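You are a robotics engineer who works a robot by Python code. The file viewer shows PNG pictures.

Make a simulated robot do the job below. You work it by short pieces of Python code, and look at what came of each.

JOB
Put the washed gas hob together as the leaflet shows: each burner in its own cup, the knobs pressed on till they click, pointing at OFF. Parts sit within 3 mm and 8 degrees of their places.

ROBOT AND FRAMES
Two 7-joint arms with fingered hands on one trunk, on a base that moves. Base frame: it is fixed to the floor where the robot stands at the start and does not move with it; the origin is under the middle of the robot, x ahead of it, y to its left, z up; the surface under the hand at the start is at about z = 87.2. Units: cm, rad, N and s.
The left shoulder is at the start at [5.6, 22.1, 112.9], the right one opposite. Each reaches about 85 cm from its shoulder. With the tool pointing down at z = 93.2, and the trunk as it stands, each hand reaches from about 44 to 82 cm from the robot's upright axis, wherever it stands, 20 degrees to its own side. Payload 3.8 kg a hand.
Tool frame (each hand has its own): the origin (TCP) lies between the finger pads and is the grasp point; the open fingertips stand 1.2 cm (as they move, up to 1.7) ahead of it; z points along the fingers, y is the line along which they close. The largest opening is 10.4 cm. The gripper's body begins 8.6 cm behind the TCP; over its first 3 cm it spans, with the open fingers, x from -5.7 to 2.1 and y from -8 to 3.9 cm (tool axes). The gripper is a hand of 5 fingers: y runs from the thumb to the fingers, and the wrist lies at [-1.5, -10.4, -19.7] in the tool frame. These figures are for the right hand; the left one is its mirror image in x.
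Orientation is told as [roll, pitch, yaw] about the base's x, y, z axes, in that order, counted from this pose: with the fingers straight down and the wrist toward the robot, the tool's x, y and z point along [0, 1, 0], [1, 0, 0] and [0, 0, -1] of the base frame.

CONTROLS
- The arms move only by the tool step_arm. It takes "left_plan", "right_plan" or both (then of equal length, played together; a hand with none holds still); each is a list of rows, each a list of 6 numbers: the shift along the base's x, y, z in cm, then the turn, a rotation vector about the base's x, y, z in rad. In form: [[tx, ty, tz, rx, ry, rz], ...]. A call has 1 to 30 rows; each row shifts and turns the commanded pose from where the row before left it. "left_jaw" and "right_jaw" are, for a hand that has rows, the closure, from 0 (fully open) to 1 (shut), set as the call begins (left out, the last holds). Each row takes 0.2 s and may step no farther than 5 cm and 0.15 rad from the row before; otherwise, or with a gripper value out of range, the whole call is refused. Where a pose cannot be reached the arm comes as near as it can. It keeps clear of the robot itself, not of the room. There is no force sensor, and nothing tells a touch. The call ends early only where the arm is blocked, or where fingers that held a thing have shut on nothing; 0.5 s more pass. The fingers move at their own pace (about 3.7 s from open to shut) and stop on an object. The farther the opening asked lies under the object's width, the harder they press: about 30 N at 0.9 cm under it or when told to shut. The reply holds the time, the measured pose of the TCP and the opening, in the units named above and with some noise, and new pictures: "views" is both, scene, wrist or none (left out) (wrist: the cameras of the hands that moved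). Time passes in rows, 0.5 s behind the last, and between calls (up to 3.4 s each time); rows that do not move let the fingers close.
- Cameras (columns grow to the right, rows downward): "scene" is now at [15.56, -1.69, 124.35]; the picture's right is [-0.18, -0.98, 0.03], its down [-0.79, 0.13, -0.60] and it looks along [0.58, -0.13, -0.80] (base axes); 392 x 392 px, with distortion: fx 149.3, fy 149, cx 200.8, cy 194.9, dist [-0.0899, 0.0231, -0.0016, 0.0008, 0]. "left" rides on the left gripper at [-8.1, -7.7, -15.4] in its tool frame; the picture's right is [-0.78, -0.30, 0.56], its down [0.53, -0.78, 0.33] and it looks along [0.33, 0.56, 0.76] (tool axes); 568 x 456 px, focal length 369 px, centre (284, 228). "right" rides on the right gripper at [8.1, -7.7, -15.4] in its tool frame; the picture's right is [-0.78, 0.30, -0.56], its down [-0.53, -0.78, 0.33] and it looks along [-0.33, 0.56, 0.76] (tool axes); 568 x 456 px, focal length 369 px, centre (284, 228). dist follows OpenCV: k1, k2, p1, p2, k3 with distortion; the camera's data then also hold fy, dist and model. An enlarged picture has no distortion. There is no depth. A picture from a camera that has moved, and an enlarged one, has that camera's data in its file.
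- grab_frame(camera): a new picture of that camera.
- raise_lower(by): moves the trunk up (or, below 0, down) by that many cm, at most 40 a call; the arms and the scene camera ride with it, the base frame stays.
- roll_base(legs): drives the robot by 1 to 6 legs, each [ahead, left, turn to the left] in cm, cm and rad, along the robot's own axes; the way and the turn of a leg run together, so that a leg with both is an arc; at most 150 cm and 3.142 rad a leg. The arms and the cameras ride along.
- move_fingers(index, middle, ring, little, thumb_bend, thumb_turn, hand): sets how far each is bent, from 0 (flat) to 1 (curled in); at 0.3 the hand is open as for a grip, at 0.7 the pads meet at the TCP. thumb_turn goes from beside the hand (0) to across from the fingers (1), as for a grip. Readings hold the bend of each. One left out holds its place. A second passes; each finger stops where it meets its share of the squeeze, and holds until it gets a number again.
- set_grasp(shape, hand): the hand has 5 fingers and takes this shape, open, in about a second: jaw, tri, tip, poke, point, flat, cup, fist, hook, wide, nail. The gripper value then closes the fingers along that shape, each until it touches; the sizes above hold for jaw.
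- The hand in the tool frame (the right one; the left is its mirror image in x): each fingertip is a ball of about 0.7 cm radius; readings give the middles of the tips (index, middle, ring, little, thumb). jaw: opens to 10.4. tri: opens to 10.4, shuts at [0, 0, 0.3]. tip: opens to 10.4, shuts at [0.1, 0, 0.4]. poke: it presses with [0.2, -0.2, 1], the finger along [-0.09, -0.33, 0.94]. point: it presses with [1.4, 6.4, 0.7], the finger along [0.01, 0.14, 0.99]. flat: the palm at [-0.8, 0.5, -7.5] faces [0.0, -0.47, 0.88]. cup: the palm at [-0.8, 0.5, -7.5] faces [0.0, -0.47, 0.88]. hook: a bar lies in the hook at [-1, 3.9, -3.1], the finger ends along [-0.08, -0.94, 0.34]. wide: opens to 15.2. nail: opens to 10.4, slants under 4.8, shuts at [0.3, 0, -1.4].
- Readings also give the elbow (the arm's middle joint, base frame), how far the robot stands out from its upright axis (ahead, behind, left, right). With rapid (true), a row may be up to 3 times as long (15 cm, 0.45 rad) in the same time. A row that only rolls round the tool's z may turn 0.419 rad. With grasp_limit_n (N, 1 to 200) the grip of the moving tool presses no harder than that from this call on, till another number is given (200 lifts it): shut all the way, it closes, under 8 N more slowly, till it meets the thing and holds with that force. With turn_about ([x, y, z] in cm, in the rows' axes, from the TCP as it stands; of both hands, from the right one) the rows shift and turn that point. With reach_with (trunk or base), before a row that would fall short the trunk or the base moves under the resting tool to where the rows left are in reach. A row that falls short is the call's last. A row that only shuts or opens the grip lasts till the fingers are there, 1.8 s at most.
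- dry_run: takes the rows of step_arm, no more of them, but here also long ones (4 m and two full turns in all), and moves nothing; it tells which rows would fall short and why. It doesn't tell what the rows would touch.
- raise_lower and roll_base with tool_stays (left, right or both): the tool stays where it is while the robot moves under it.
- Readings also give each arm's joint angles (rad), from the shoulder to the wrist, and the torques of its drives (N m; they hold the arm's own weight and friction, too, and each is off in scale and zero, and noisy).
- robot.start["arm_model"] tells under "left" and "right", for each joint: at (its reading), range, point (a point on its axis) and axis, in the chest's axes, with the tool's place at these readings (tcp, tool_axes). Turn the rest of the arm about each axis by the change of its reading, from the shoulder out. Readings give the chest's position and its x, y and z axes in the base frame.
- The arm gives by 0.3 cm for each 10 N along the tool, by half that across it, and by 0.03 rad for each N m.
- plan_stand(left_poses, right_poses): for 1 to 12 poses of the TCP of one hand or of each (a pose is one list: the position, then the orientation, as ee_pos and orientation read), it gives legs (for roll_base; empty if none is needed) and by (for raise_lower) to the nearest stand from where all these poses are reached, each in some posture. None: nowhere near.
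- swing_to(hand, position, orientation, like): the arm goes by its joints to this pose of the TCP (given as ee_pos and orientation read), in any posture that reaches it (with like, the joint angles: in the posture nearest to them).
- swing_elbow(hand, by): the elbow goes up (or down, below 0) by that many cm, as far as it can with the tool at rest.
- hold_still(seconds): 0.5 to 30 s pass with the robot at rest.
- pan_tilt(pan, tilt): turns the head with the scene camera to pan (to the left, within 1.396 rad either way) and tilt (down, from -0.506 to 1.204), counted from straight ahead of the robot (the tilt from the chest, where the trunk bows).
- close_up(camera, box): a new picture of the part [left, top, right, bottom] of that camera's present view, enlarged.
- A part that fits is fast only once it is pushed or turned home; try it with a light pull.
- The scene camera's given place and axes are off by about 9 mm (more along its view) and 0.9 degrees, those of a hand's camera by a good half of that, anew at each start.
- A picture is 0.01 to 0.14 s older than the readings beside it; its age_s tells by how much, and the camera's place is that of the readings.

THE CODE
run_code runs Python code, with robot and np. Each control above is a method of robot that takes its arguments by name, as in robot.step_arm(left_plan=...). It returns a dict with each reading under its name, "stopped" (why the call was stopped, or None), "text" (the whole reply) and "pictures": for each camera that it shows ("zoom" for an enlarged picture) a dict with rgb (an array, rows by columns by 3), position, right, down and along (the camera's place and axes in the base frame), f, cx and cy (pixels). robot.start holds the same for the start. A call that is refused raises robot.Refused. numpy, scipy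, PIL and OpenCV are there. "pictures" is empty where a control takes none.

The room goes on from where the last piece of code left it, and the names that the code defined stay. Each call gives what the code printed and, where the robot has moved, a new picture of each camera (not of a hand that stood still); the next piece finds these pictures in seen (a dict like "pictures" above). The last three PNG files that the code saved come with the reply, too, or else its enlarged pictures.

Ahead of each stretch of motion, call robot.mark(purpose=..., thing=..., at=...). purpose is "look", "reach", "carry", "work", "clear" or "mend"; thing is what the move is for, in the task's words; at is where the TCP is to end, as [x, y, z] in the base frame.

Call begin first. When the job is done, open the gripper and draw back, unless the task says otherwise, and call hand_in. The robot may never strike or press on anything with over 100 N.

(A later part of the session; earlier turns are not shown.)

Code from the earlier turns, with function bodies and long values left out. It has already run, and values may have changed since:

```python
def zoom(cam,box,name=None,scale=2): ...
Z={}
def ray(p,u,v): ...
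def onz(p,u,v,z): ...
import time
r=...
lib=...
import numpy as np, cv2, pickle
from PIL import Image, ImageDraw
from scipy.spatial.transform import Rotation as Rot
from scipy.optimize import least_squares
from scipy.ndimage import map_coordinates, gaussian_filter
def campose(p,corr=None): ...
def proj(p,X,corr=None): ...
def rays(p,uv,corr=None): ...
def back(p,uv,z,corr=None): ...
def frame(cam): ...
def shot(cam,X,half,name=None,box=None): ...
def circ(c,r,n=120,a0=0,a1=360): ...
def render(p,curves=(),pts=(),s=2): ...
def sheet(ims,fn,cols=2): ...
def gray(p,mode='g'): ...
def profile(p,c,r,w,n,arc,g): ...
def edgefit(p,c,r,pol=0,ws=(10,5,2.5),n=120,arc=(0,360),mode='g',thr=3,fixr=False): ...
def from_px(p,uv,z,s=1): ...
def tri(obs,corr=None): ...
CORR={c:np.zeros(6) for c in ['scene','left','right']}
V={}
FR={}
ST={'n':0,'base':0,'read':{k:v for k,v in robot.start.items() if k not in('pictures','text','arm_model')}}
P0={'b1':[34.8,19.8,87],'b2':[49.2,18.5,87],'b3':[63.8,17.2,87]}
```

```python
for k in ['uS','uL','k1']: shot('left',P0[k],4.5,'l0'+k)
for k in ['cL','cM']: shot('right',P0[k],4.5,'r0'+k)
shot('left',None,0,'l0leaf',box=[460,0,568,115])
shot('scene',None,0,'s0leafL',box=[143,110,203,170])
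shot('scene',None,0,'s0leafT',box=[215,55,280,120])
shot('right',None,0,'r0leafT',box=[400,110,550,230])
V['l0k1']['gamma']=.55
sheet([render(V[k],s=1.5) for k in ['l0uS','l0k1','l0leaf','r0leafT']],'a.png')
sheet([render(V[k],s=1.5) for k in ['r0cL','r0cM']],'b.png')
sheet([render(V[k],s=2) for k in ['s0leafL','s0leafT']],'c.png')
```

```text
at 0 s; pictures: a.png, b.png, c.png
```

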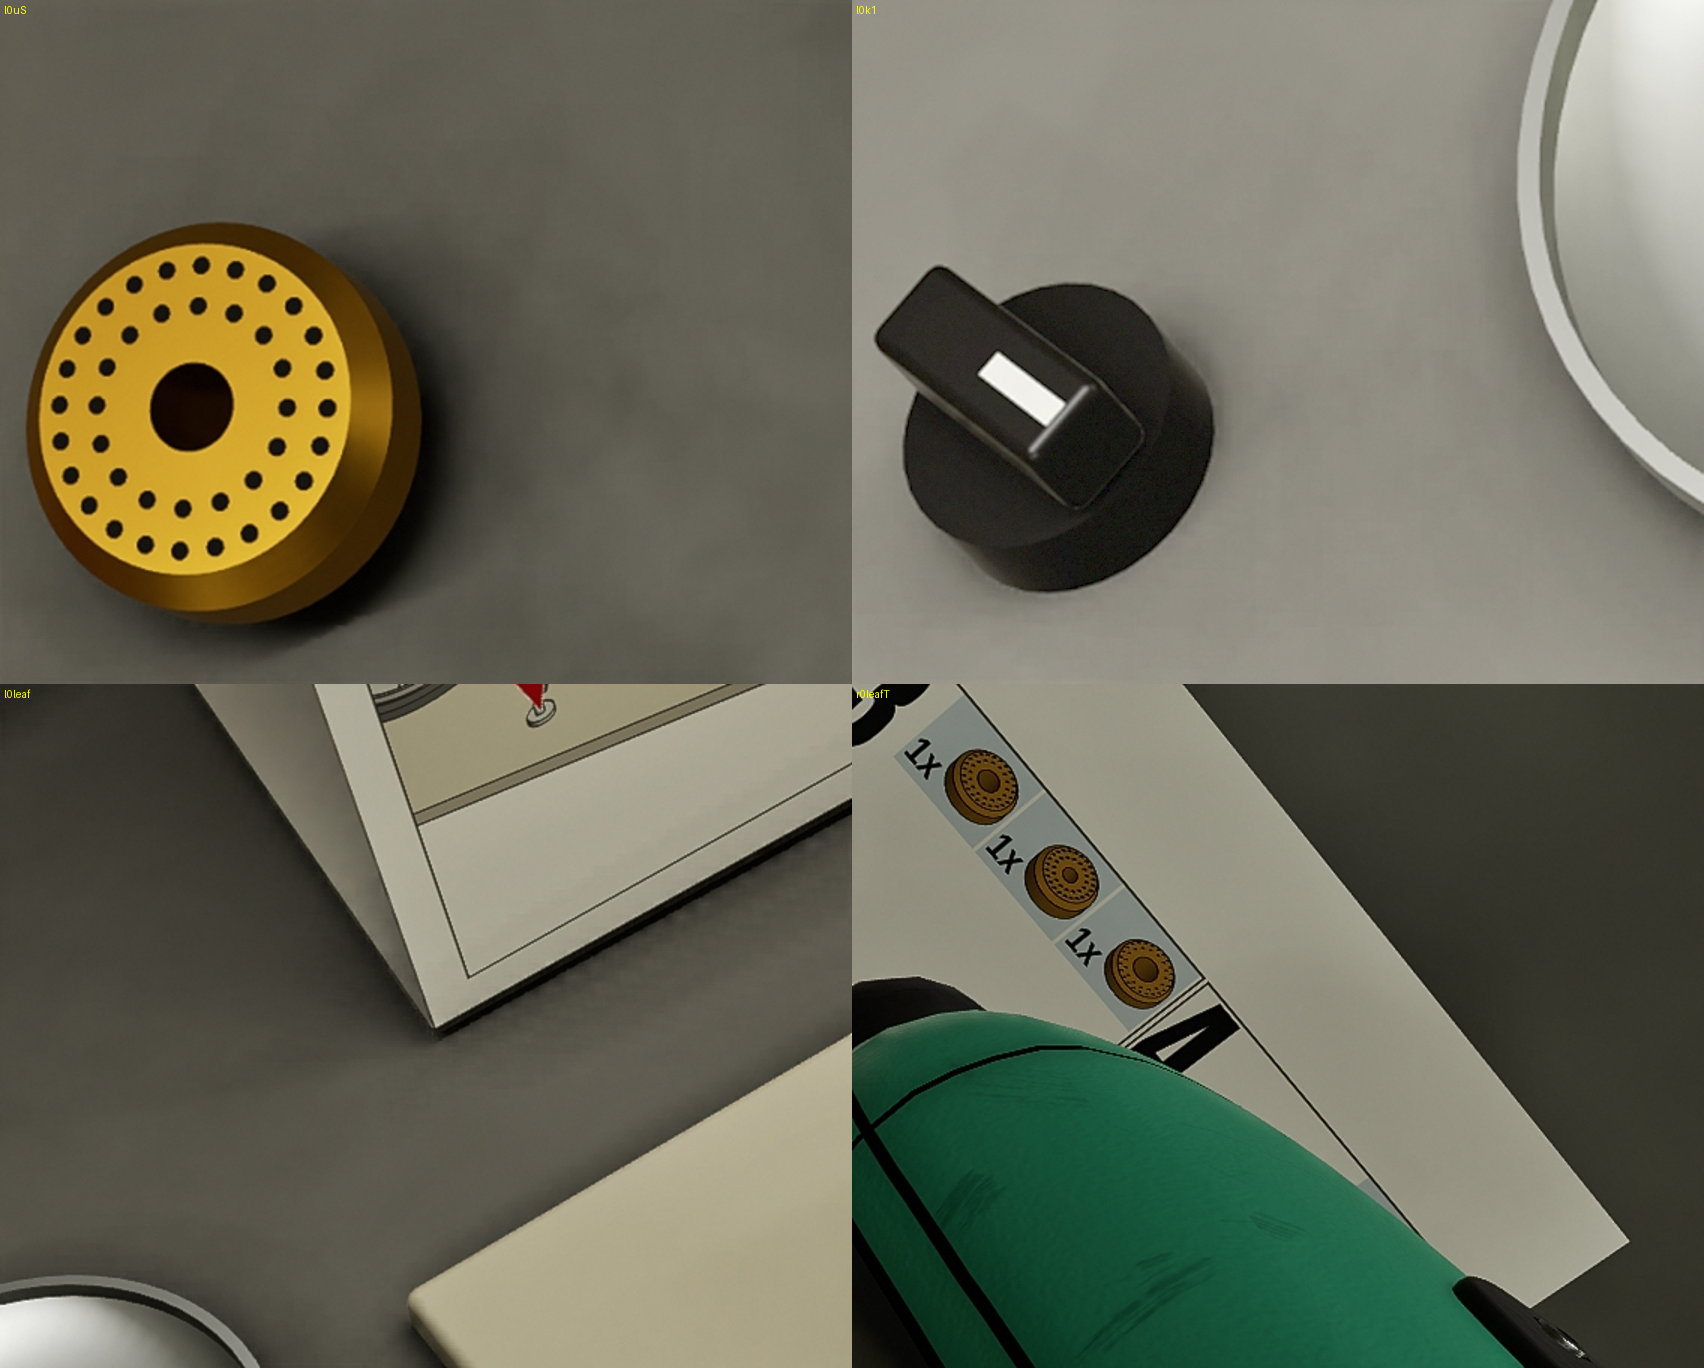

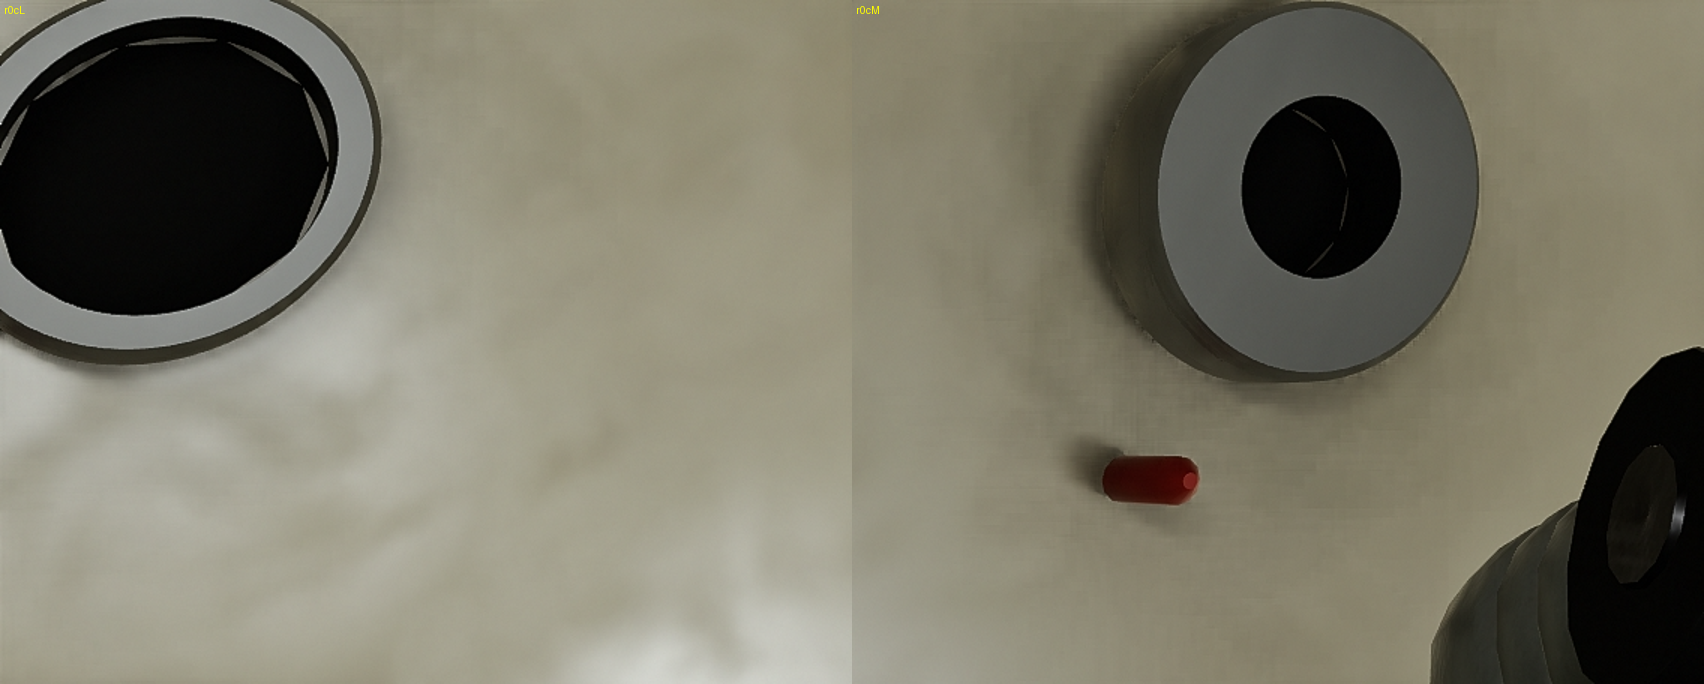

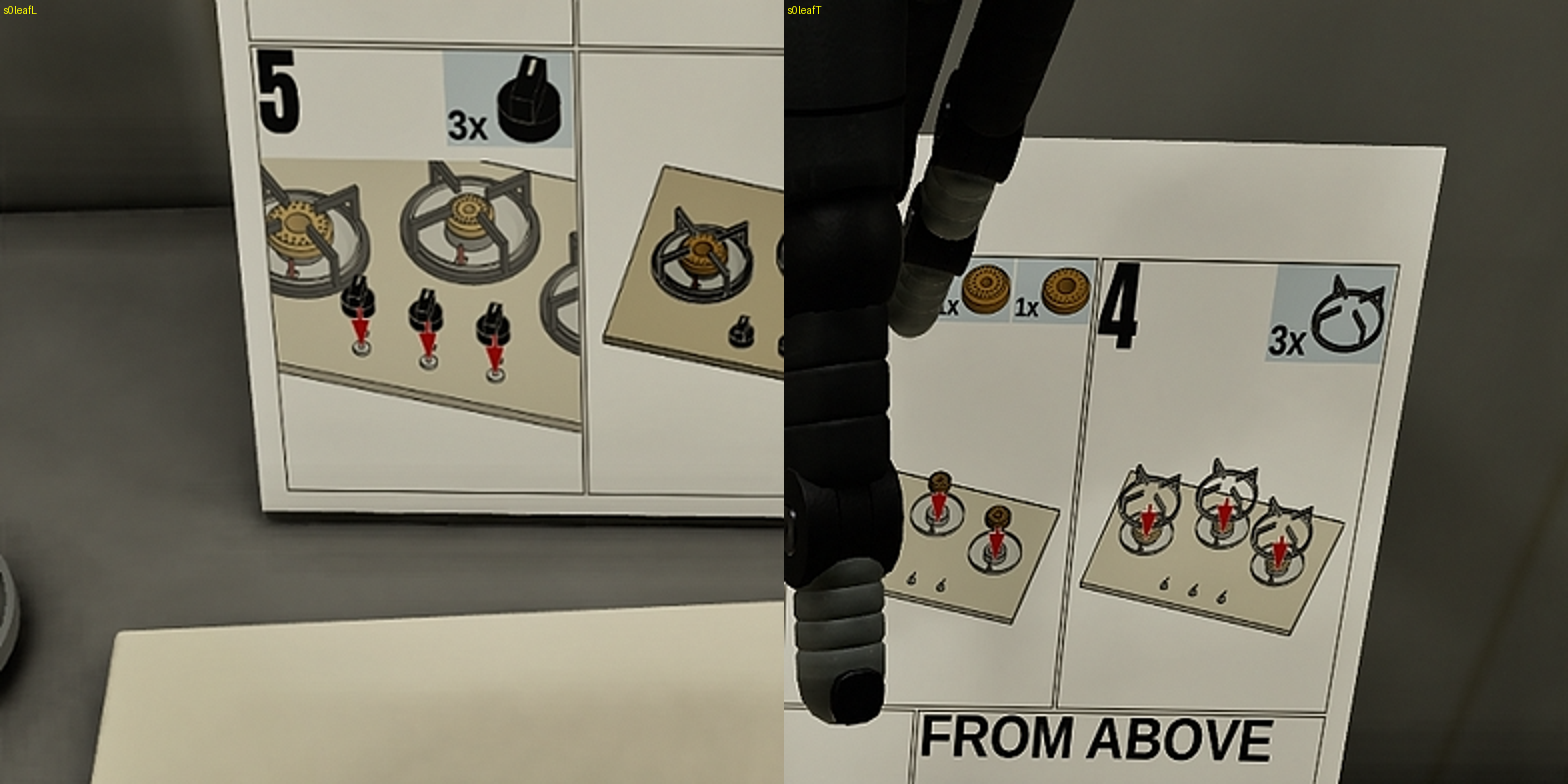

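```python
lib2=r'''
def campose0(p):
    if 'R0' not in p:
        R=np.stack([p['right'],p['down'],p['along']],1).astype(float)
        U,_,Vt=np.linalg.svd(R); p['R0']=U@Vt
    return np.array(p['position'],float),p['R0']
def rv(v): return cv2.Rodrigues(np.asarray(v,float))[0]
def campose(p,corr=None):
    o,R=campose0(p); C=corr or CORR
    c=C[p['cam']]
    s=C.get((p['cam'],p.get('st')))
    if s is not None: c=c+s
    o,R=o+R@c[:3], R@rv(c[3:6])
    b=C.get(('base',p.get('base')))
    if b is not None:
        Rb=rv([0,0,b[2]]); o=Rb@(o-PIV)+PIV+[b[0],b[1],0]; R=Rb@R
    return o,R
PIV=np.array([45.,-17,0])
def addc(vn,obj,zn,rn,uv=None,s=1,off=(0,0),z=None,pol=0,store=True,**kw):
    p=V[vn]
    if z is None: z=PAR[zn]
    if uv is not None: c,r=from_px(p,np.array(uv,float)-off,z,s)
    else: c,r=np.array([PAR[obj+'.x'],PAR[obj+'.y'],z]),PAR[rn]
    c,r,E,sd=edgefit(p,c,r,pol,**kw)
    print(vn,obj,rn,c,round(r,3),len(E),round(sd,4))
    if store:
        for k,v in ((obj+'.x',c[0]),(obj+'.y',c[1]),(zn,z),(rn,r)): PAR.setdefault(k,v)
        OBS[(vn,obj,rn)]=('c',vn,[obj+'.x',obj+'.y',zn,rn],E)
    return c,r,E
def addp(vn,obj,uv,s=1,off=(0,0),z=87.,zn=None):
    uv=(np.array(uv,float)-off)/s; zn=zn or obj+'.z'
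    X=back(V[vn],uv,PAR.get(zn,z))
    for k,v in zip((obj+'.x',obj+'.y',zn),X): PAR.setdefault(k,v)
    OBS[(vn,obj,'p')]=('p',vn,[obj+'.x',obj+'.y',zn],uv)
def showobs(names,fn,s=1.5,cols=2):
    sheet([render(V[n],pts=[o[3] for k,o in OBS.items() if k[0]==n],s=s) for n in names],fn,cols)
SIG={'scene':[.5,.5,.7]+[.009]*3,'left':[.3]*3+[.005]*3,'right':[.3]*3+[.005]*3}
STSIG=[.02]*3+[.0007]*3
BSIG=[.3,.3,.005]
def obsres(o,P,C):
    kind,vn,ns,E=o; p=V[vn]; X=np.array([P[n] for n in ns[:3]])
    sg=np.hypot(.5/p['f'],.0003)
    if kind=='p': return (proj(p,X,C)-E)/p['f']/sg/1.3
    if kind=='t':
        o0,R0=campose0(p); c=C[p['cam']]; Rc,tc=MOUNT[p['cam']]; Y=((X-tc)@Rc-c[:3])@rv(c[3:6])
        return (Y[:2]/Y[2]-(E-[p['cx'],p['cy']])/p['f'])/sg/3
    E=E[np.linspace(0,len(E)-1,min(len(E),30)).astype(int)]
    B=back(p,E,X[2],C); d=B-X; Q=X+d/np.linalg.norm(d,axis=1,keepdims=True)*P[ns[3]]
    uv=proj(p,np.stack([Q,Q+np.cross([0,0,1.],d)*1e-3]),C); T=uv[1]-uv[0]; T/=np.linalg.norm(T,axis=1,keepdims=True); e=E-uv[0]
    return (e[:,0]*T[:,1]-e[:,1]*T[:,0])/p['f']/sg*np.sqrt(6/len(E))
def BA(it=8,verbose=True):
    global COV,IDX
    names=sorted({n for o in OBS.values() for n in o[2]}|{n for ns,_ in CON.values() for n in ns})
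    keys=['scene','left','right']+sorted({(V[o[1]]['cam'],V[o[1]]['st']) for o in OBS.values()})+sorted({('base',V[o[1]]['base']) for o in OBS.values()}-{('base',REFBASE)})
    IDX={n:i for i,n in enumerate(names)}; N=len(names)
    CORR.pop(('base',REFBASE),None)
    for k in keys:
        CORR.setdefault(k,np.zeros(3 if k[0]=='base' else 6)); IDX[k]=N; N+=len(CORR[k])
    for _ in range(it):
        H=np.eye(N)*1e-4; g=np.zeros(N); rep={}
        def acc(f,ns,ks,rob=True):
            r=np.atleast_1d(f()); J=[]; ii=[]
            for n in ns:
                PAR[n]+=1e-5; J.append((np.atleast_1d(f())-r)/1e-5); PAR[n]-=1e-5; ii.append(IDX[n])
            for k in ks:
                for j in range(len(CORR[k])):
                    CORR[k][j]+=1e-6; J.append((np.atleast_1d(f())-r)/1e-6); CORR[k][j]-=1e-6; ii.append(IDX[k]+j)
            J=np.array(J).T; w=1/np.sqrt(1+(r@r)/9) if rob else 1
            H[np.ix_(ii,ii)]+=w*J.T@J; g[ii]+=w*J.T@r; return r@r
        for key,o in OBS.items():
            p=V[o[1]]; ks=[p['cam'],(p['cam'],p['st'])]+([('base',p['base'])] if p['base']!=REFBASE else [])
            rep[key]=acc(lambda:obsres(o,PAR,CORR),o[2],ks)
        for key,(ns,f) in CON.items(): rep[key]=acc(lambda:f(*[PAR[n] for n in ns]),ns,[],False)
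        for k in keys:
            sg=np.array(SIG[k] if k in SIG else BSIG if k[0]=='base' else STSIG); rep[k]=acc(lambda:CORR[k]/sg,[],[k],False)
        d=-np.linalg.solve(H,g)
        for n in names: PAR[n]+=d[IDX[n]]
        for k in keys: CORR[k]+=d[IDX[k]:IDX[k]+len(CORR[k])]
        if np.abs(d).max()<1e-3: break
    COV=np.linalg.inv(H)
    if verbose:
        print('chi2',round(sum(rep.values()),1),'n',len(rep),'worst',[(k,round(float(v),1)) for k,v in sorted(rep.items(),key=lambda a:-a[1])[:6]])
        for k in keys:
            if k in SIG or k[0]=='base': print(k,CORR[k][:3],CORR[k][3:]*57.3,'+-',np.sqrt(np.diag(COV))[IDX[k]:IDX[k]+3])
def pp(*pre):
    print('; '.join(f"{n}={PAR[n]:.3f}({np.sqrt(COV[IDX[n],IDX[n]]):.2f})" for n in sorted(PAR) if n in IDX and (not pre or n.startswith(pre))))
def XY(o,z=None): return np.array([PAR[o+'.x'],PAR[o+'.y']]+([] if z is None else [z]))
'''
open('lib2.py','w').write(lib2); exec(lib2)
PAR={}; OBS={}; CON={}; REFBASE=0
kw=dict(ws=(3,2))
# bowls: hole, rim inner edge
addc('s0b1','b1','bowl.zh','bowl.rh',[(319,385),(480,234),(568,305),(400,454)],2,z=86.1,pol=1,**kw)
addc('s0b2','b2','bowl.zh','bowl.rh',[(1087,400),(1250,277),(1342,340),(1180,465)],2,(784,0),pol=1,**kw)
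addc('s0b3','b3','bowl.zh','bowl.rh',[(297,1198),(450,1094),(550,1155),(350,1250)],2,(0,784),pol=1,arc=(-40,120),**kw)
addc('l0b1','b1','bowl.zh','bowl.rh',[(641,340),(750,245),(800,471)],1.5,pol=1,**kw)
addc('l0b2','b2','bowl.zh','bowl.rh',[(1058,380),(1200,259),(1329,368),(1190,487)],1.5,(852,0),pol=1,**kw)
addc('l0b3','b3','bowl.zh','bowl.rh',[(166,1100),(330,958),(432,1045),(270,1187)],1.5,(0,684),pol=1,**kw)
addc('s0b1','b1','bowl.zr','bowl.ri',[(118,440),(520,88),(700,250),(310,600)],2,z=87.3,pol=1,**kw)
addc('s0b2','b2','bowl.zr','bowl.ri',[(888,420),(1280,135),(1481,290),(1090,569)],2,(784,0),pol=1,**kw)
addc('s0b3','b3','bowl.zr','bowl.ri',[(104,1195),(480,961),(692,1095),(310,1325)],2,(0,784),pol=1,**kw)
addc('l0b1','b1','bowl.zr','bowl.ri',[(485,320),(745,101),(845,633),(600,537)],1.5,pol=1,**kw)
addc('l0b2','b2','bowl.zr','bowl.ri',[(890,370),(1225,97),(1519,350),(1190,628)],1.5,(852,0),pol=1,**kw)
addc('l0b3','b3','bowl.zr','bowl.ri',[(380,783),(608,985),(220,1311),(35,1215)],1.5,(0,684),pol=1,**kw)
addc('r0b3','b3','bowl.zr','bowl.ri',[(5,79),(319,440),(5,683),(200,630)],2,pol=1,**kw)
addc('s0cL','cL','cup.z','cL.r',[(189,265),(390,107),(560,235),(360,395)],2,z=89.2,pol=1,**kw)
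addc('s0cM','cM','cup.z','cM.r',[(1062,262),(1155,196),(1265,275),(1175,338)],2,(784,0),pol=1,**kw)
addc('s0cR','cR','cup.z','cR.r',[(231,1015),(335,942),(525,1085),(425,1156)],2,(0,784),pol=1,**kw)
addc('r0cL','cL','cup.z','cL.r',[(190,17),(338,145),(135,315)],1.5,pol=1,**kw)
addc('r0cM','cM','cup.z','cM.r',[(1242,190),(1325,96),(1401,185),(1318,278)],1.5,(852,0),pol=1,**kw)
addc('s0uS','uS','burn.z','uS.r',[(315,357),(395,303),(427,325),(348,378)],2,z=88.7,pol=1,**kw)
addc('s0uL','uL','burn.z','uL.r',[(1018,402),(1215,251),(1279,300),(1085,449)],2,(784,0),pol=1,**kw)
addc('s0uM','uM','burn.z','uM.r',[(340,1155),(385,1131),(463,1170),(415,1194)],2,(0,784),pol=1,**kw)
addc('l0uS','uS','burn.z','uS.r',[(150,408),(194,363),(233,405),(190,451)],1.5,pol=1,**kw)
addc('l0b1','uL','burn.z','uL.r',[(69,397),(114,349),(164,403),(120,451)],1.5,pol=1,**kw)
addp('s0cM','pM',(1240,491),2,(784,0),89.2,'pin.z'); addp('r0cM','pM',(1189,480),1.5,(852,0),zn='pin.z')
addp('s0cL','pL',(365,535),2,zn='pin.z'); addp('s0cR','pR',(557,1309),2,(0,784),zn='pin.z')
addp('s0leafL','lf1',(288,490),2); addp('l0leaf','lf1',(469,977),1.5,(0,684)); addp('r0b3','lf1',(880,742),2)
addp('s0leafL','lf2',(263,511),2); addp('l0leaf','lf2',(436,1028),1.5,(0,684)); addp('r0b3','lf2',(822,733),2)
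addp('s0leafT','lf3',(1446,148),2,(784,0),110); addp('r0leafT','lf3',(1630,1241),1.5,(852,684))
addp('s0leafT','lf4',(1103,259),2,(784,0),107); addp('r0leafT','lf4',(1208,983),1.5,(852,684))
addp('s0k1','k1a',(1110,1064),2,(784,784),89,'knob.z'); addp('l0k1','k1a',(988,363),1.5,(852,0),zn='knob.z')
addp('s0k1','k1b',(1118,1123),2,(784,784),89,'knob.z'); addp('l0k1','k1b',(1056,416),1.5,(852,0),zn='knob.z')
addp('s0k2','k2a',(525,313),2,zn='knob.z'); addp('s0k2','k2b',(607,390),2,zn='knob.z')
addp('s0k3','k3a',(1305,295),2,(784,0),zn='knob.z'); addp('s0k3','k3b',(1399,287),2,(784,0),zn='knob.z')
addp('s0b1','h1',np.mean([(494,472),(545,433),(568,468),(517,507)],0),2,z=86.35,zn='hole.z')
addp('s0b2','h2',np.mean([(1162,229),(1217,213),(1224,246),(1169,263)],0),2,(784,0),zn='hole.z')
addp('s0b3','h3',np.mean([(190,1217),(246,1203),(252,1235),(196,1250)],0),2,(0,784),zn='hole.z')
addp('l0b2','h2',np.mean([(1005,264),(1042,228),(1079,255),(1041,292)],0),1.5,(852,0),zn='hole.z')
addp('l0b3','h3',np.mean([(107,1230),(147,1190),(185,1218),(145,1259)],0),1.5,(0,684),zn='hole.z')
addp('s0sp1','t1',(378,1054),2,(0,784),87.2,'hob.z'); addp('s0sp2','t2',(1134.5,1049.5),2,(784,784),zn='hob.z'); addp('s0sp3','t3',(1116,1054.5),2,(784,784),zn='hob.z')
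addc('s0sp1','sp1','col.z','col.r',[(323,1250),(408,1173),(497,1257),(412,1335)],2,(0,784),z=87.6,pol=-1,**kw)
addc('s0sp2','sp2','col.z','col.r',[(1108,1238),(1185,1166),(1282,1255),(1205,1324)],2,(784,784),pol=-1,**kw)
addc('s0sp3','sp3','col.z','col.r',[(1119,1230),(1185,1170),(1294,1267),(1228,1326)],2,(784,784),pol=-1,**kw)
addp('s0sp1','sp1',(418,1206),2,(0,784),88.8,'spin.z'); addp('s0sp2','sp2',(1220,1195),2,(784,784),zn='spin.z'); addp('s0sp3','sp3',(1245,1198),2,(784,784),zn='spin.z')
OBS[('s0cM','pM','base')]=('p','s0cM',['pM.x','pM.y','hob.z'],(np.array([1207,628])-[784,0])/2)
OBS[('r0cM','pM','base')]=('p','r0cM',['pM.x','pM.y','hob.z'],(np.array([1123,479])-[852,0])/1.5)
OBS[('s0cL','pL','base')]=('p','s0cL',['pL.x','pL.y','hob.z'],(np.array([391,662]))/2)
OBS[('s0cR','pR','base')]=('p','s0cR',['pR.x','pR.y','hob.z'],(np.array([458,1438])-[0,784])/2)
CON['hob']=(['hob.z'],lambda z:(z-87.2)/.3)
BA(); pp()
showobs(['s0b1','s0b3','l0b2','l0b3','r0b3','r0cL'],'a.png',1.2,3)
```

```text
s0b1 b1 bowl.rh [35.248 19.707 86.1  ] 2.614 120 0.0125
s0b2 b2 bowl.rh [49.796 18.445 86.1  ] 2.626 120 0.0159
s0b3 b3 bowl.rh [64.43  17.133 86.1  ] 2.658 120 0.0113
l0b1 b1 bowl.rh [34.822 21.867 86.1  ] 2.697 84 0.0049
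l0b2 b2 bowl.rh [49.736 20.513 86.1  ] 2.699 120 0.0046
l0b3 b3 bowl.rh [64.644 19.158 86.1  ] 2.702 120 0.0049
s0b1 b1 bowl.ri [35.222 19.684 87.3  ] 5.911 120 0.026
s0b2 b2 bowl.ri [49.753 18.425 87.3  ] 5.941 120 0.0363
s0b3 b3 bowl.ri [64.364 17.159 87.3  ] 5.963 109 0.0431
l0b1 b1 bowl.ri [34.821 21.87  87.3  ] 6.122 70 0.0056
l0b2 b2 bowl.ri [49.734 20.515 87.3  ] 6.123 120 0.0056
l0b3 b3 bowl.ri [64.646 19.161 87.3  ] 6.124 109 0.0067
r0b3 b3 bowl.ri [65.373 18.994 87.3  ] 6.235 48 0.0067
s0cL cL cL.r [44.938 -0.544 89.2  ] 1.974 120 0.0109
s0cM cM cM.r [ 50.4 -17.6  89.2] 1.217 120 0.0088
s0cR cR cR.r [ 42.217 -33.542  89.2  ] 1.618 120 0.012
r0cL cL cL.r [45.543  0.522 89.2  ] 2.019 101 0.008
r0cM cM cM.r [ 50.906 -16.812  89.2  ] 1.225 120 0.0034
s0uS uS uS.r [50.084 34.191 88.7  ] 0.569 120 0.0064
s0uL uL uL.r [39.939 33.72  88.7  ] 1.327 120 0.0097
s0uM uM uM.r [ 74.11  -47.764  88.7  ] 0.999 120 0.0154
l0uS uS uS.r [50.426 37.171 88.7  ] 0.587 120 0.0028
l0b1 uL uL.r [39.925 36.737 88.7  ] 1.369 120 0.0063
s0sp1 sp1 col.r [31.728 -8.567 87.6  ] 0.879 120 0.0049
s0sp2 sp2 col.r [ 31.108 -15.839  87.6  ] 0.878 118 0.0067
s0sp3 sp3 col.r [ 30.45  -23.168  87.6  ] 0.886 110 0.0054
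chi2 30.8 n 70 worst [('scene', 6.9), ('right', 3.3), ('left', 2.4), (('l0b1', 'uL', 'uL.r'), 2.0), (('r0cL', 'cL', 'cL.r'), 1.7), (('r0b3', 'b3', 'bowl.ri'), 1.2)]
scene [-0.355 -0.142 -1.263] [-0.561 -0.654  0.261] +- [0.23  0.205 0.22 ]
left [ 0.237 -0.361 -0.004] [-0.058 -0.144  0.029] +- [0.241 0.207 0.202]
right [-0.195 -0.03  -0.183] [-0.373  0.028 -0.256] +- [0.225 0.21  0.186]
b1.x=35.062(0.21); b1.y=21.604(0.23); b2.x=50.036(0.24); b2.y=20.266(0.23); b3.x=65.007(0.31); b3.y=18.923(0.25); bowl.rh=2.712(0.02); bowl.ri=6.148(0.04); bowl.zh=85.911(0.28); bowl.zr=87.111(0.28); burn.z=88.283(0.28); cL.r=2.042(0.02); cL.x=45.200(0.23); cL.y=0.581(0.22); cM.r=1.242(0.01); cM.x=50.633(0.26); cM.y=-16.972(0.29); cR.r=1.644(0.02); cR.x=42.143(0.26); cR.y=-33.268(0.38); col.r=0.902(1.38); col.z=87.321(58.35); cup.z=88.762(0.26); h1.x=31.529(0.21); h1.y=19.122(0.23); h2.x=54.192(0.26); h2.y=21.360(0.24); h3.x=63.895(0.31); h3.y=23.085(0.26); hob.z=86.956(0.27); hole.z=85.910(0.29); k1a.x=69.168(0.35); k1a.y=30.790(0.29); k1b.x=67.880(0.34); k1b.y=30.398(0.29); k2a.x=38.977(0.34); k2a.y=-69.312(0.70); k2b.x=37.712(0.34); k2b.y=-69.182(0.70); k3a.x=33.736(0.33); k3a.y=-67.953(0.69); k3b.x=33.646(0.33); k3b.y=-69.241(0.70); knob.z=88.527(0.28); lf1.x=69.913(0.34); lf1.y=3.880(0.25); lf1.z=86.857(0.29); lf2.x=69.759(0.34); lf2.y=4.844(0.25); lf2.z=86.223(0.29); lf3.x=76.863(0.47); lf3.y=-39.016(0.48); lf3.z=112.314(0.19); lf4.x=77.271(0.46); lf4.y=-28.146(0.40); lf4.z=109.675(0.20); pL.x=40.923(0.22); pL.y=0.970(0.22); pM.x=46.354(0.24); pM.y=-16.579(0.28); pR.x=37.867(0.25); pR.y=-32.876(0.38); pin.z=89.346(0.26); sp1.x=31.406(25.11); sp1.y=-7.720(10.00); sp2.x=30.750(24.11); sp2.y=-15.187(21.43); sp3.x=30.055(23.04); sp3.y=-22.668(32.88); spin.z=88.465(56.60); t1.x=33.895(0.21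); t1.y=-7.951(0.24); t2.x=33.226(0.22); t2.y=-15.406(0.28); t3.x=32.550(0.23); t3.y=-22.885(0.31); uL.r=1.395(0.01); uL.x=40.232(0.23); uL.y=36.609(0.29); uM.r=0.996(0.02); uM.x=74.111(0.45); uM.y=-47.149(0.52); uS.r=0.596(0.01); uS.x=50.828(0.26); uS.y=37.061(0.30)
at 0 s; pictures: none, as the robot has not moved
```

View /workdir/runs/start0/a.png

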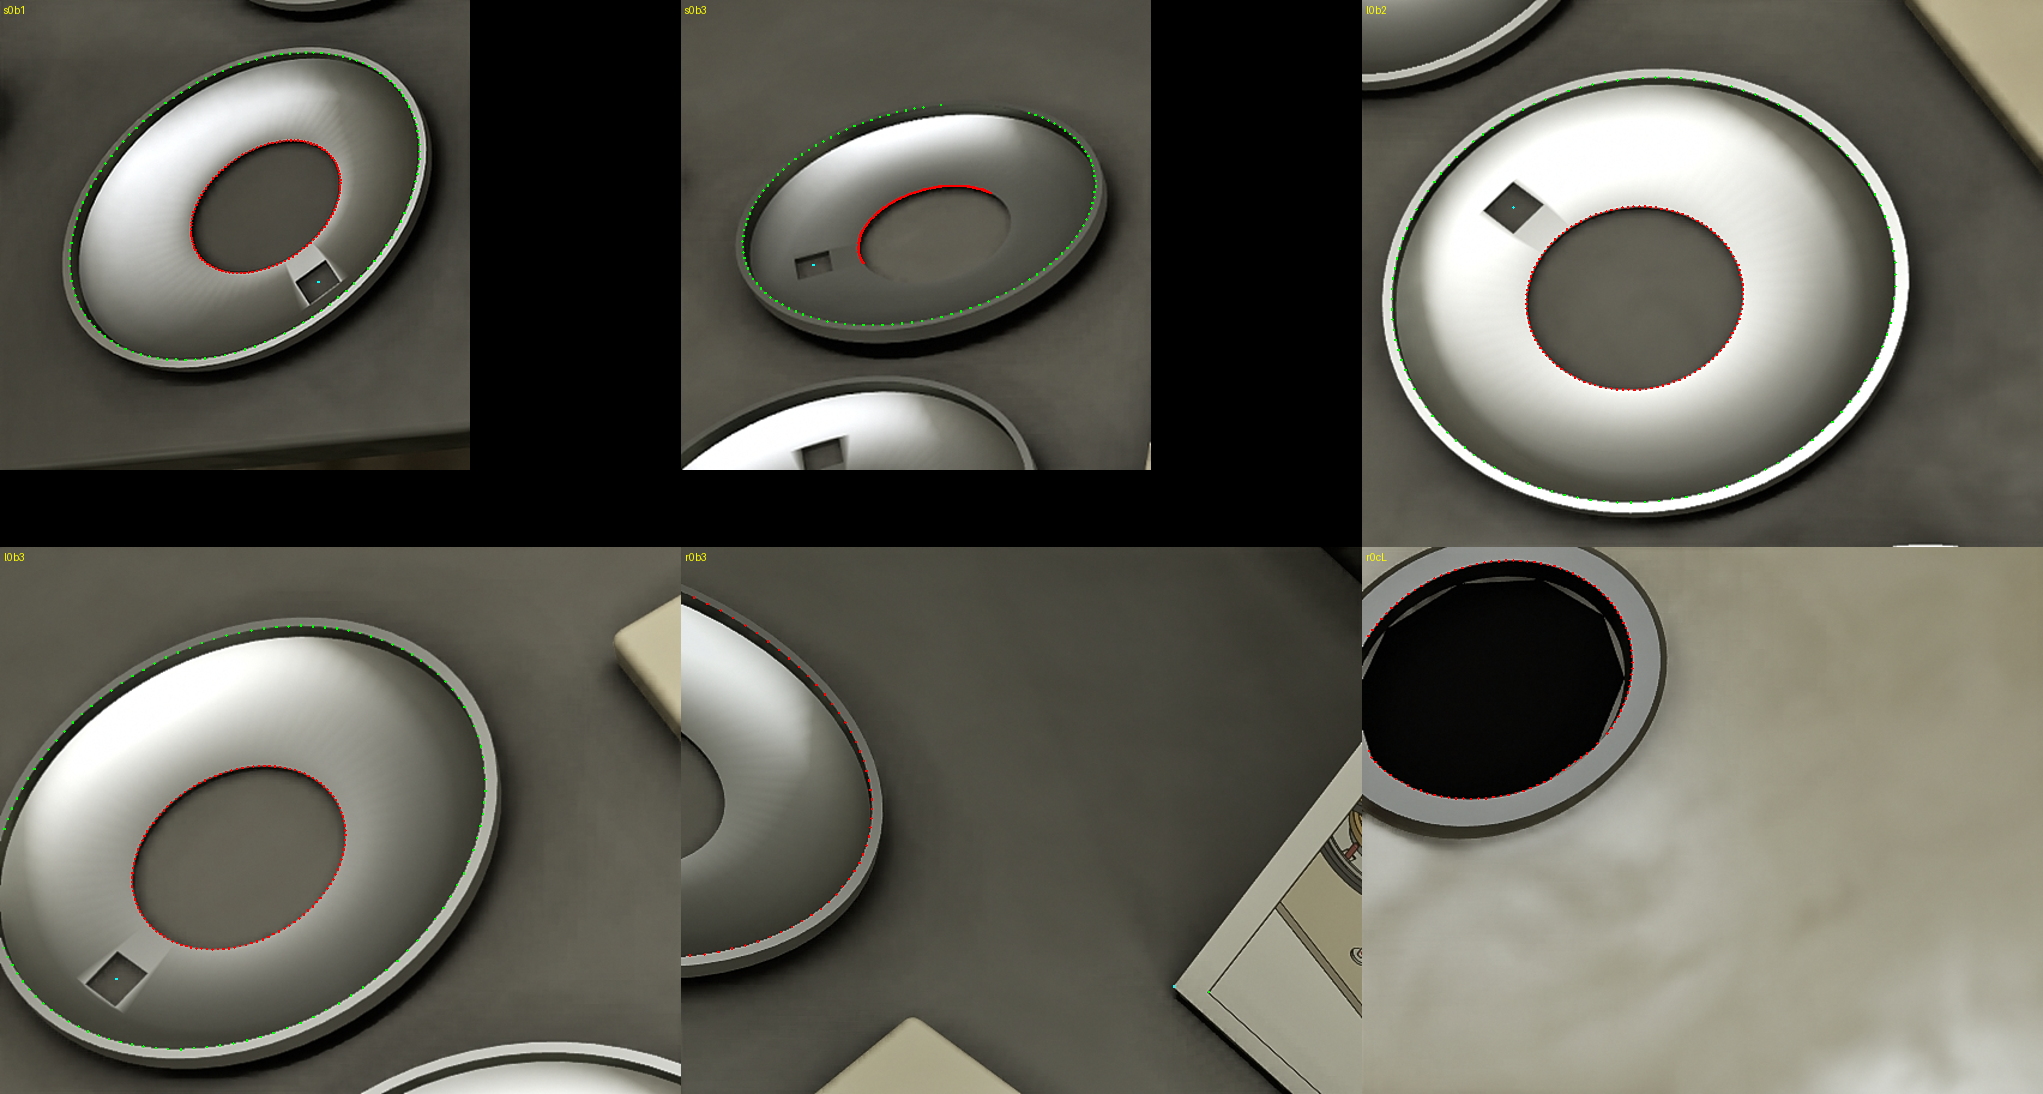

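```python
P0.update({'g1':[29.2,-53.6,88],'g2':[46.2,-55.4,88],'g3':[67.4,-64.8,88]})
for k in ['g1','g2','g3']: shot('scene',P0[k],10,'s0'+k)['gamma']=.55
for k,f in zip(['g1','g2','g3'],'abc'): render(V['s0'+k],s=3).save(f+'.png')
```

```text
at 0 s; pictures: a.png, b.png, c.png
```

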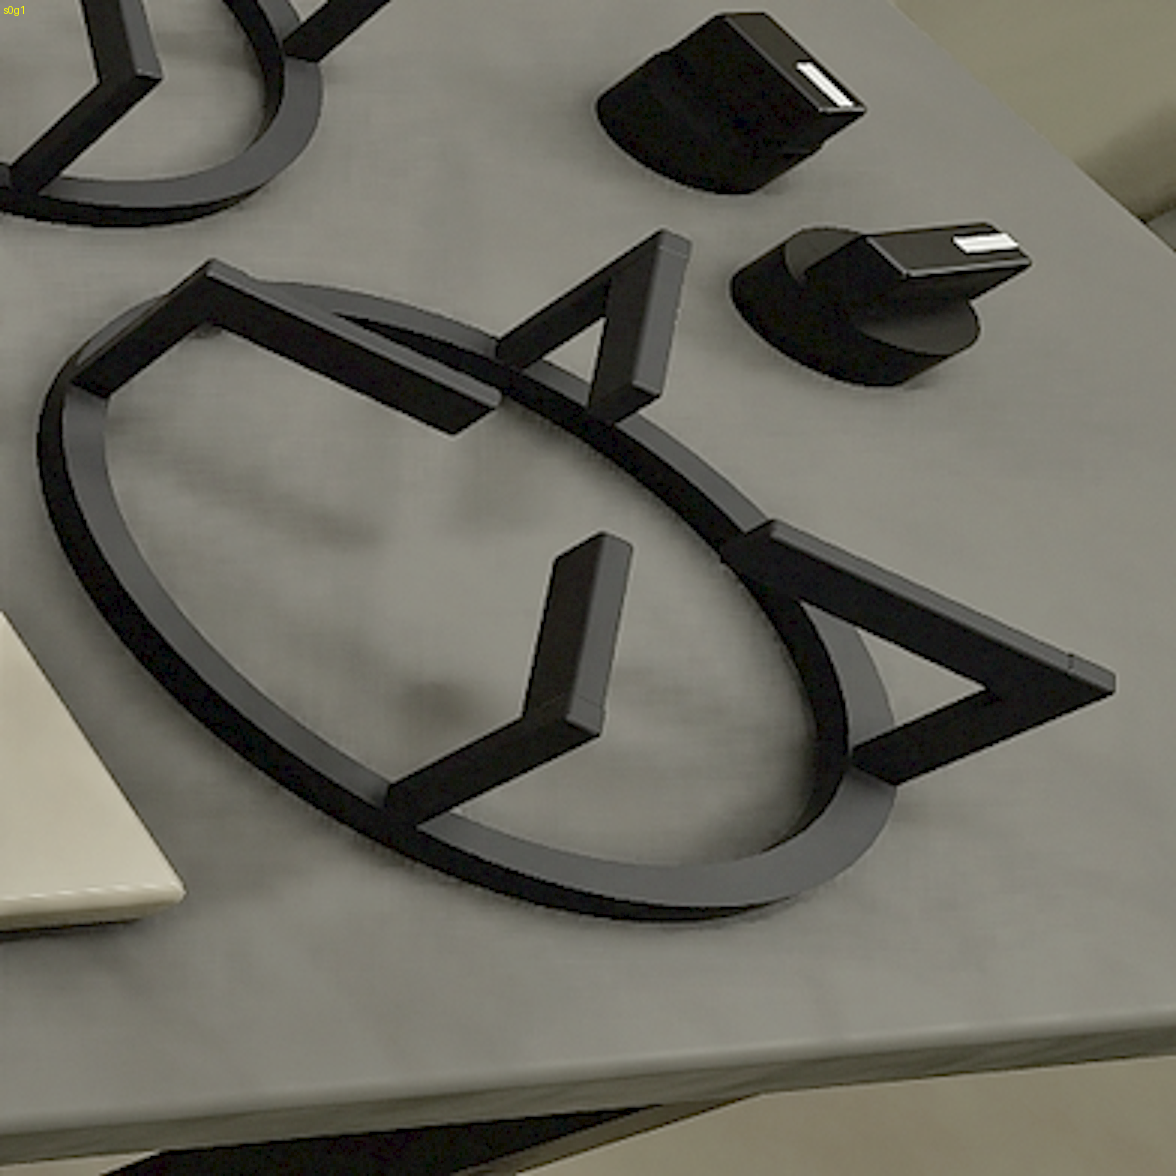

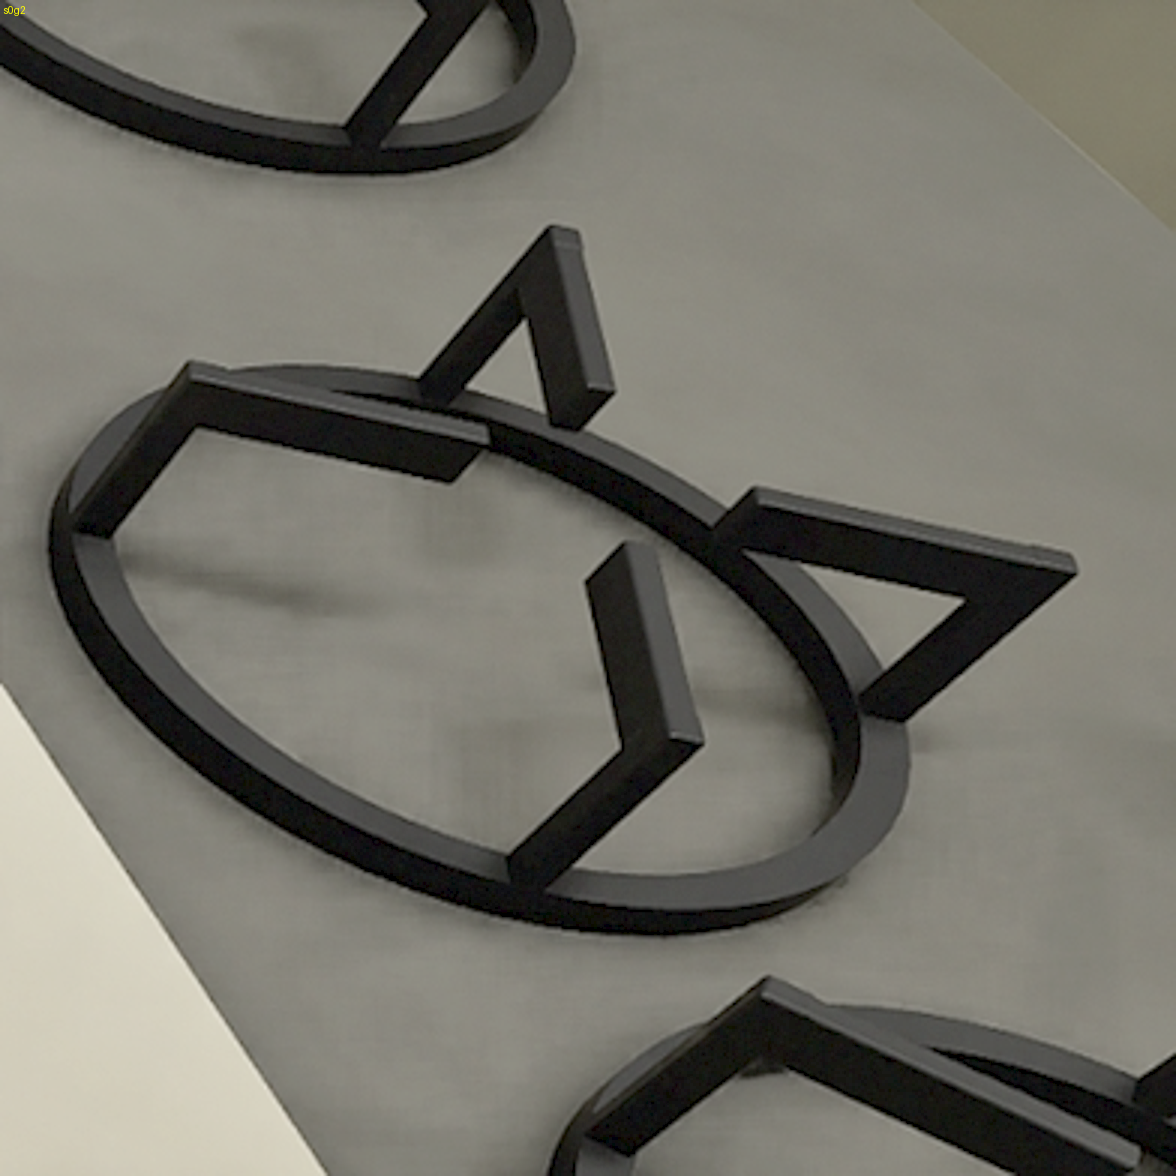

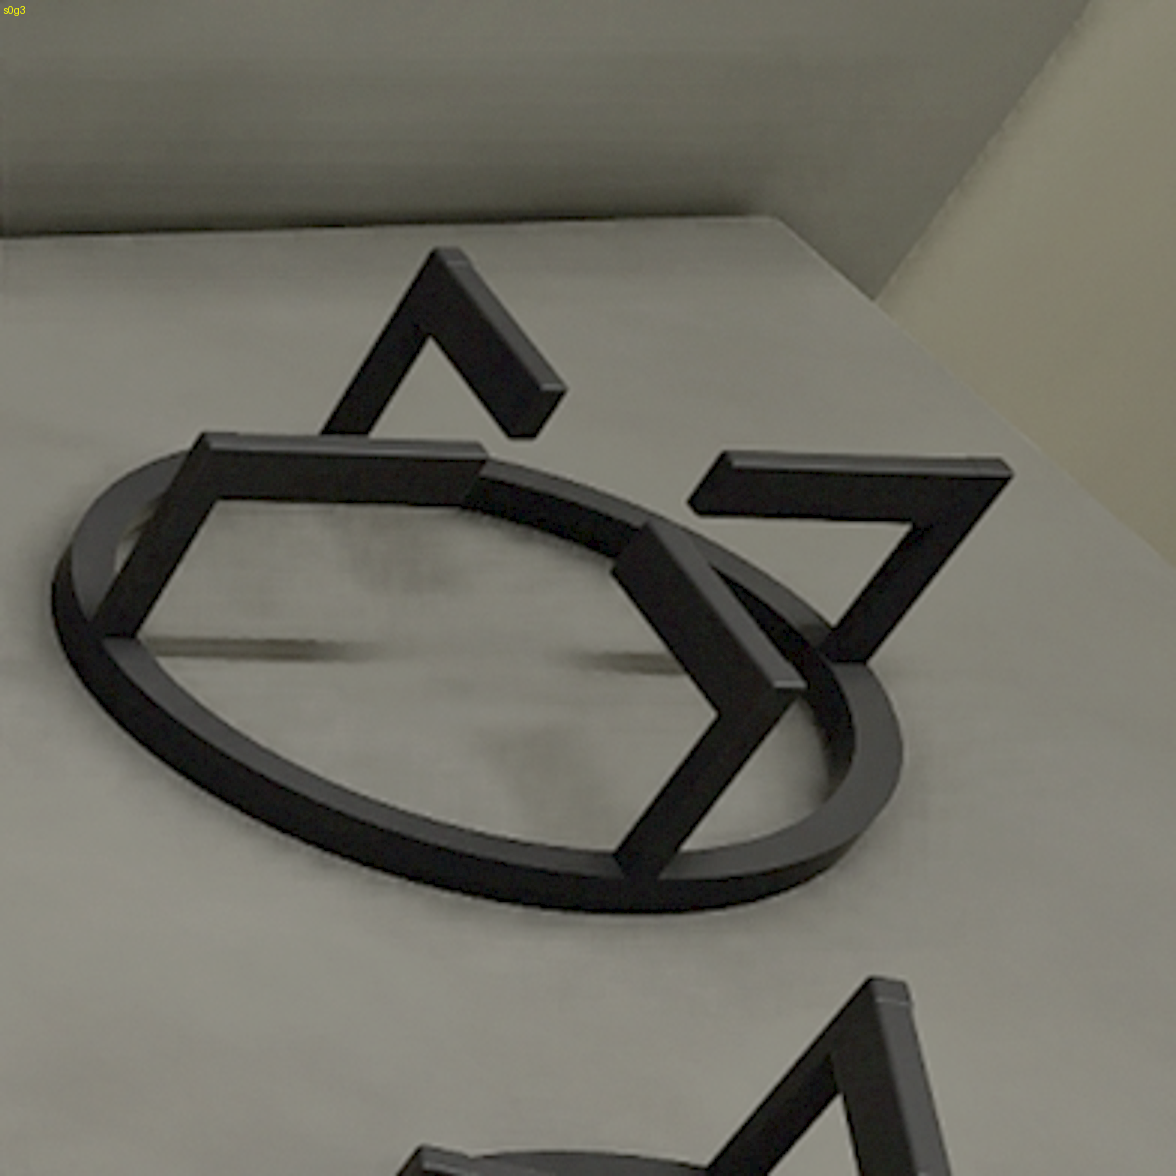

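```python
CON['col']=(['col.z','hob.z'],lambda a,b:(a-b-.4)/.05)
BA(verbose=False); pp('sp','col','hob')
TZ=85.76
def vert(p,top,bot,zb):  # height of vertical edge
    B=back(p,bot,zb); o,d=rays(p,top); t=((B-o)[:2]@d[:2])/(d[:2]@d[:2]); return B,o+d*t
p=V['s0g2']
print('ring bottom',from_px(p,[(48,545),(200,795),(420,895),(660,937)],TZ,3))
for dz in (.6,.7,.8): print(dz,'top outer',from_px(p,[(70,515),(300,363),(910,765),(690,910),(720,520)],TZ+dz,3),'inner',from_px(p,[(113,560),(660,874),(860,740),(600,465),(300,775)],TZ+dz,3))
print(vert(p,np.array((1077,572))/3,np.array((905,722))/3,TZ+.8))
print(vert(p,np.array((703,742))/3,np.array((543,890))/3,TZ+.8))
GT={'g1':[((215,263),(500,398)),((677,237),(645,390)),((1113,682),(772,527)),((584,728),(618,540))],
 'g2':[((192,368),(487,434)),((566,229),(600,391)),((1075,564),(757,494)),((687,740),(640,543))],
 'g3':[((206,440),(483,451)),((447,250),(553,388)),((1008,467),(728,458)),((790,686),(663,524))]}
for g,L in GT.items():
    A=back(V['s0'+g],np.array(L)/3,TZ+5.0); c=A.mean((0,1)); print(g,c,np.linalg.norm(A-c,axis=2).T,np.degrees(np.arctan2(*(A[:,0]-c).T[1::-1])))
print('arm ht',vert(p,np.array((452,483))/3,np.array((490,443))/3,TZ+5)); print('w',np.linalg.norm(np.diff(back(p,np.array([(670,738),(704,741)])/3,TZ+5),axis=0)))
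# bowl
print('bowl outer',from_px(V['l0b2'],np.array([(878,375),(1225,86),(1536,350),(1190,641)])-[852,0],87.11,1.5))
for z in (86.4,86.5,86.6): print('bowl wall bottom',from_px(V['s0b3'],np.array([(712,1105),(330,1356),(100,1235),(600,1268)])-[0,784],z,2))
print('sq hole',back(V['l0b2'],(np.array([(1005,264),(1042,228),(1079,255),(1041,292)])-[852,0])/1.5,85.91))
print('cup outer',from_px(V['r0cM'],np.array([(1158,195),(1325,2),(1477,185),(1310,372)])-[852,0],88.76,1.5), from_px(V['s0cR'],np.array([(87,1105),(385,1321),(200,1258)])-[0,784],86.96,2))
p=V['s0uS']
for z in (87.7,87.8,87.9): print('uS shoulder',from_px(p,[(151,445),(280,532),(634,285),(500,445)],z,2))
for z in (86.9,87.,87.1): print('uS low',from_px(p,[(350,578),(690,335),(550,510)],z,2))
print('uL shoulder',from_px(V['s0uL'],np.array([(833,515),(985,632),(1500,235),(1300,520)])-[784,0],87.88,2))
print('uM shoulder',from_px(V['s0uM'],np.array([(208,1150),(450,1289),(579,1220)])-[0,784],87.88,2))
p=V['l0k1']
for z in (85.66,85.76,85.86): print('knob low',from_px(p,np.array([(1050,591),(1213,430),(1160,540),(980,562)])-[852,0],z,1.5))
for z in (87.0,87.1,87.2): print('knob top',from_px(p,np.array([(904,455),(1075,283),(1168,380),(1000,547)])-[852,0],z,1.5))
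A=back(p,(np.array([(873,340),(938,263),(1095,382),(1030,459)])-[852,0])/1.5,88.5);print(A,A.mean(0),np.linalg.norm(A-np.roll(A,1,0),axis=1))
Z['right'].update(cam='scene');Z['left'].update(cam='scene');Z['hob'].update(cam='scene')
print('table',back(Z['right'],np.array([(455,87),(1170,700),(1170,1122),(500,1172)])/3,TZ),back(Z['left'],np.array([(530,0),(0,765),(1170,1143)])/3,TZ))
```

```text
col.r=0.902(0.01); col.z=87.356(0.27); hob.z=86.956(0.27); sp1.x=31.391(0.21); sp1.y=-7.714(0.24); sp2.x=30.736(0.22); sp2.y=-15.175(0.28); sp3.x=30.041(0.23); sp3.y=-22.648(0.32); spin.z=88.499(0.27)
ring bottom (array([ 45.948, -54.031,  85.76 ]), np.float64(6.99496285010403))
0.6 top outer (array([ 46.317, -54.792,  86.36 ]), np.float64(7.38952684825471)) inner (array([ 46.326, -54.81 ,  86.36 ]), np.float64(6.650188348674579))
0.7 top outer (array([ 46.236, -54.655,  86.46 ]), np.float64(7.370617026795183)) inner (array([ 46.246, -54.673,  86.46 ]), np.float64(6.633170496662335))
0.8 top outer (array([ 46.156, -54.518,  86.56 ]), np.float64(7.351707205335984)) inner (array([ 46.166, -54.535,  86.56 ]), np.float64(6.616152644649931))
(array([ 42.303, -60.972,  86.56 ]), array([ 42.331, -60.959,  90.4  ]))
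(array([ 39.737, -51.235,  86.56 ]), array([ 39.756, -51.226,  90.422]))
g1 [ 29.158 -52.677  90.76 ] [[7.218 7.231 7.26  7.295]
 [2.21  2.157 2.195 2.287]] [  38.597  -50.182 -139.973  129.977]
g2 [ 45.891 -54.172  90.76 ] [[7.244 7.268 7.283 7.279]
 [2.222 2.122 2.222 2.2  ]] [  59.375  -30.421 -120.136  149.756]
g3 [ 66.713 -63.146  90.76 ] [[7.278 7.279 7.304 7.253]
 [2.263 2.255 2.209 2.29 ]] [  77.687  -12.351 -101.993  167.921]
arm ht (array([ 46.798, -52.153,  90.76 ]), array([ 46.821, -52.138,  89.78 ]))
w 0.5490514801602009
bowl outer (array([50.037, 20.262, 87.11 ]), np.float64(6.417705164215307))
bowl wall bottom (array([65.317, 19.089, 86.4  ]), np.float64(6.505345560090809))
bowl wall bottom (array([65.188, 19.037, 86.5  ]), np.float64(6.488681303658077))
bowl wall bottom (array([65.059, 18.985, 86.6  ]), np.float64(6.472017047224402))
sq hole [[54.586 22.078 85.91 ]
 [54.892 20.946 85.91 ]
 [53.81  20.648 85.91 ]
 [53.495 21.793 85.91 ]]
cup outer (array([ 50.671, -16.953,  88.76 ]), np.float64(2.4974980771795927)) (array([ 42.272, -33.54 ,  86.96 ]), np.float64(2.7937166563085345))
uS shoulder (array([51.092, 37.315, 87.7  ]), np.float64(2.6172727695339715))
uS shoulder (array([50.996, 37.213, 87.8  ]), np.float64(2.610337340326376))
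uS shoulder (array([50.901, 37.111, 87.9  ]), np.float64(2.603401911118228))
uS low (array([50.905, 37.146, 86.9  ]), np.float64(2.703471343817749))
uS low (array([50.812, 37.046, 87.   ]), np.float64(2.6964562131074556))
uS low (array([50.719, 36.947, 87.1  ]), np.float64(2.6894410823982726))
uL shoulder (array([40.273, 36.634, 87.88 ]), np.float64(3.610887694193308))
uM shoulder (array([ 74.051, -47.128,  87.88 ]), np.float64(2.9765820426064766))
knob low (array([69.343, 30.838, 85.66 ]), np.float64(1.7596587932061776))
knob low (array([69.265, 30.823, 85.76 ]), np.float64(1.7560440875236587))
knob low (array([69.187, 30.807, 85.86 ]), np.float64(1.7524293818434324))
knob top (array([69.327, 30.854, 87.   ]), np.float64(1.7855103541998774))
knob top (array([69.247, 30.838, 87.1  ]), np.float64(1.7817387246792236))
knob top (array([69.167, 30.822, 87.2  ]), np.float64(1.7779670951573343))
[[70.541 31.882 88.5  ]
 [70.925 30.737 88.5  ]
 [67.986 29.809 88.5  ]
 [67.606 30.914 88.5  ]] [69.264 30.836 88.5  ] [3.09  1.208 3.082 1.168]
table [[ 82.457 -82.105  85.76 ]
 [ 33.49  -78.476  85.76 ]
 [ 18.888 -60.994  85.76 ]
 [ 21.297 -38.238  85.76 ]] [[90.198 42.16  85.76 ]
 [43.685 46.262 85.76 ]
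 [24.81   7.825 85.76 ]]
at 0 s; pictures: none, as the robot has not moved
```

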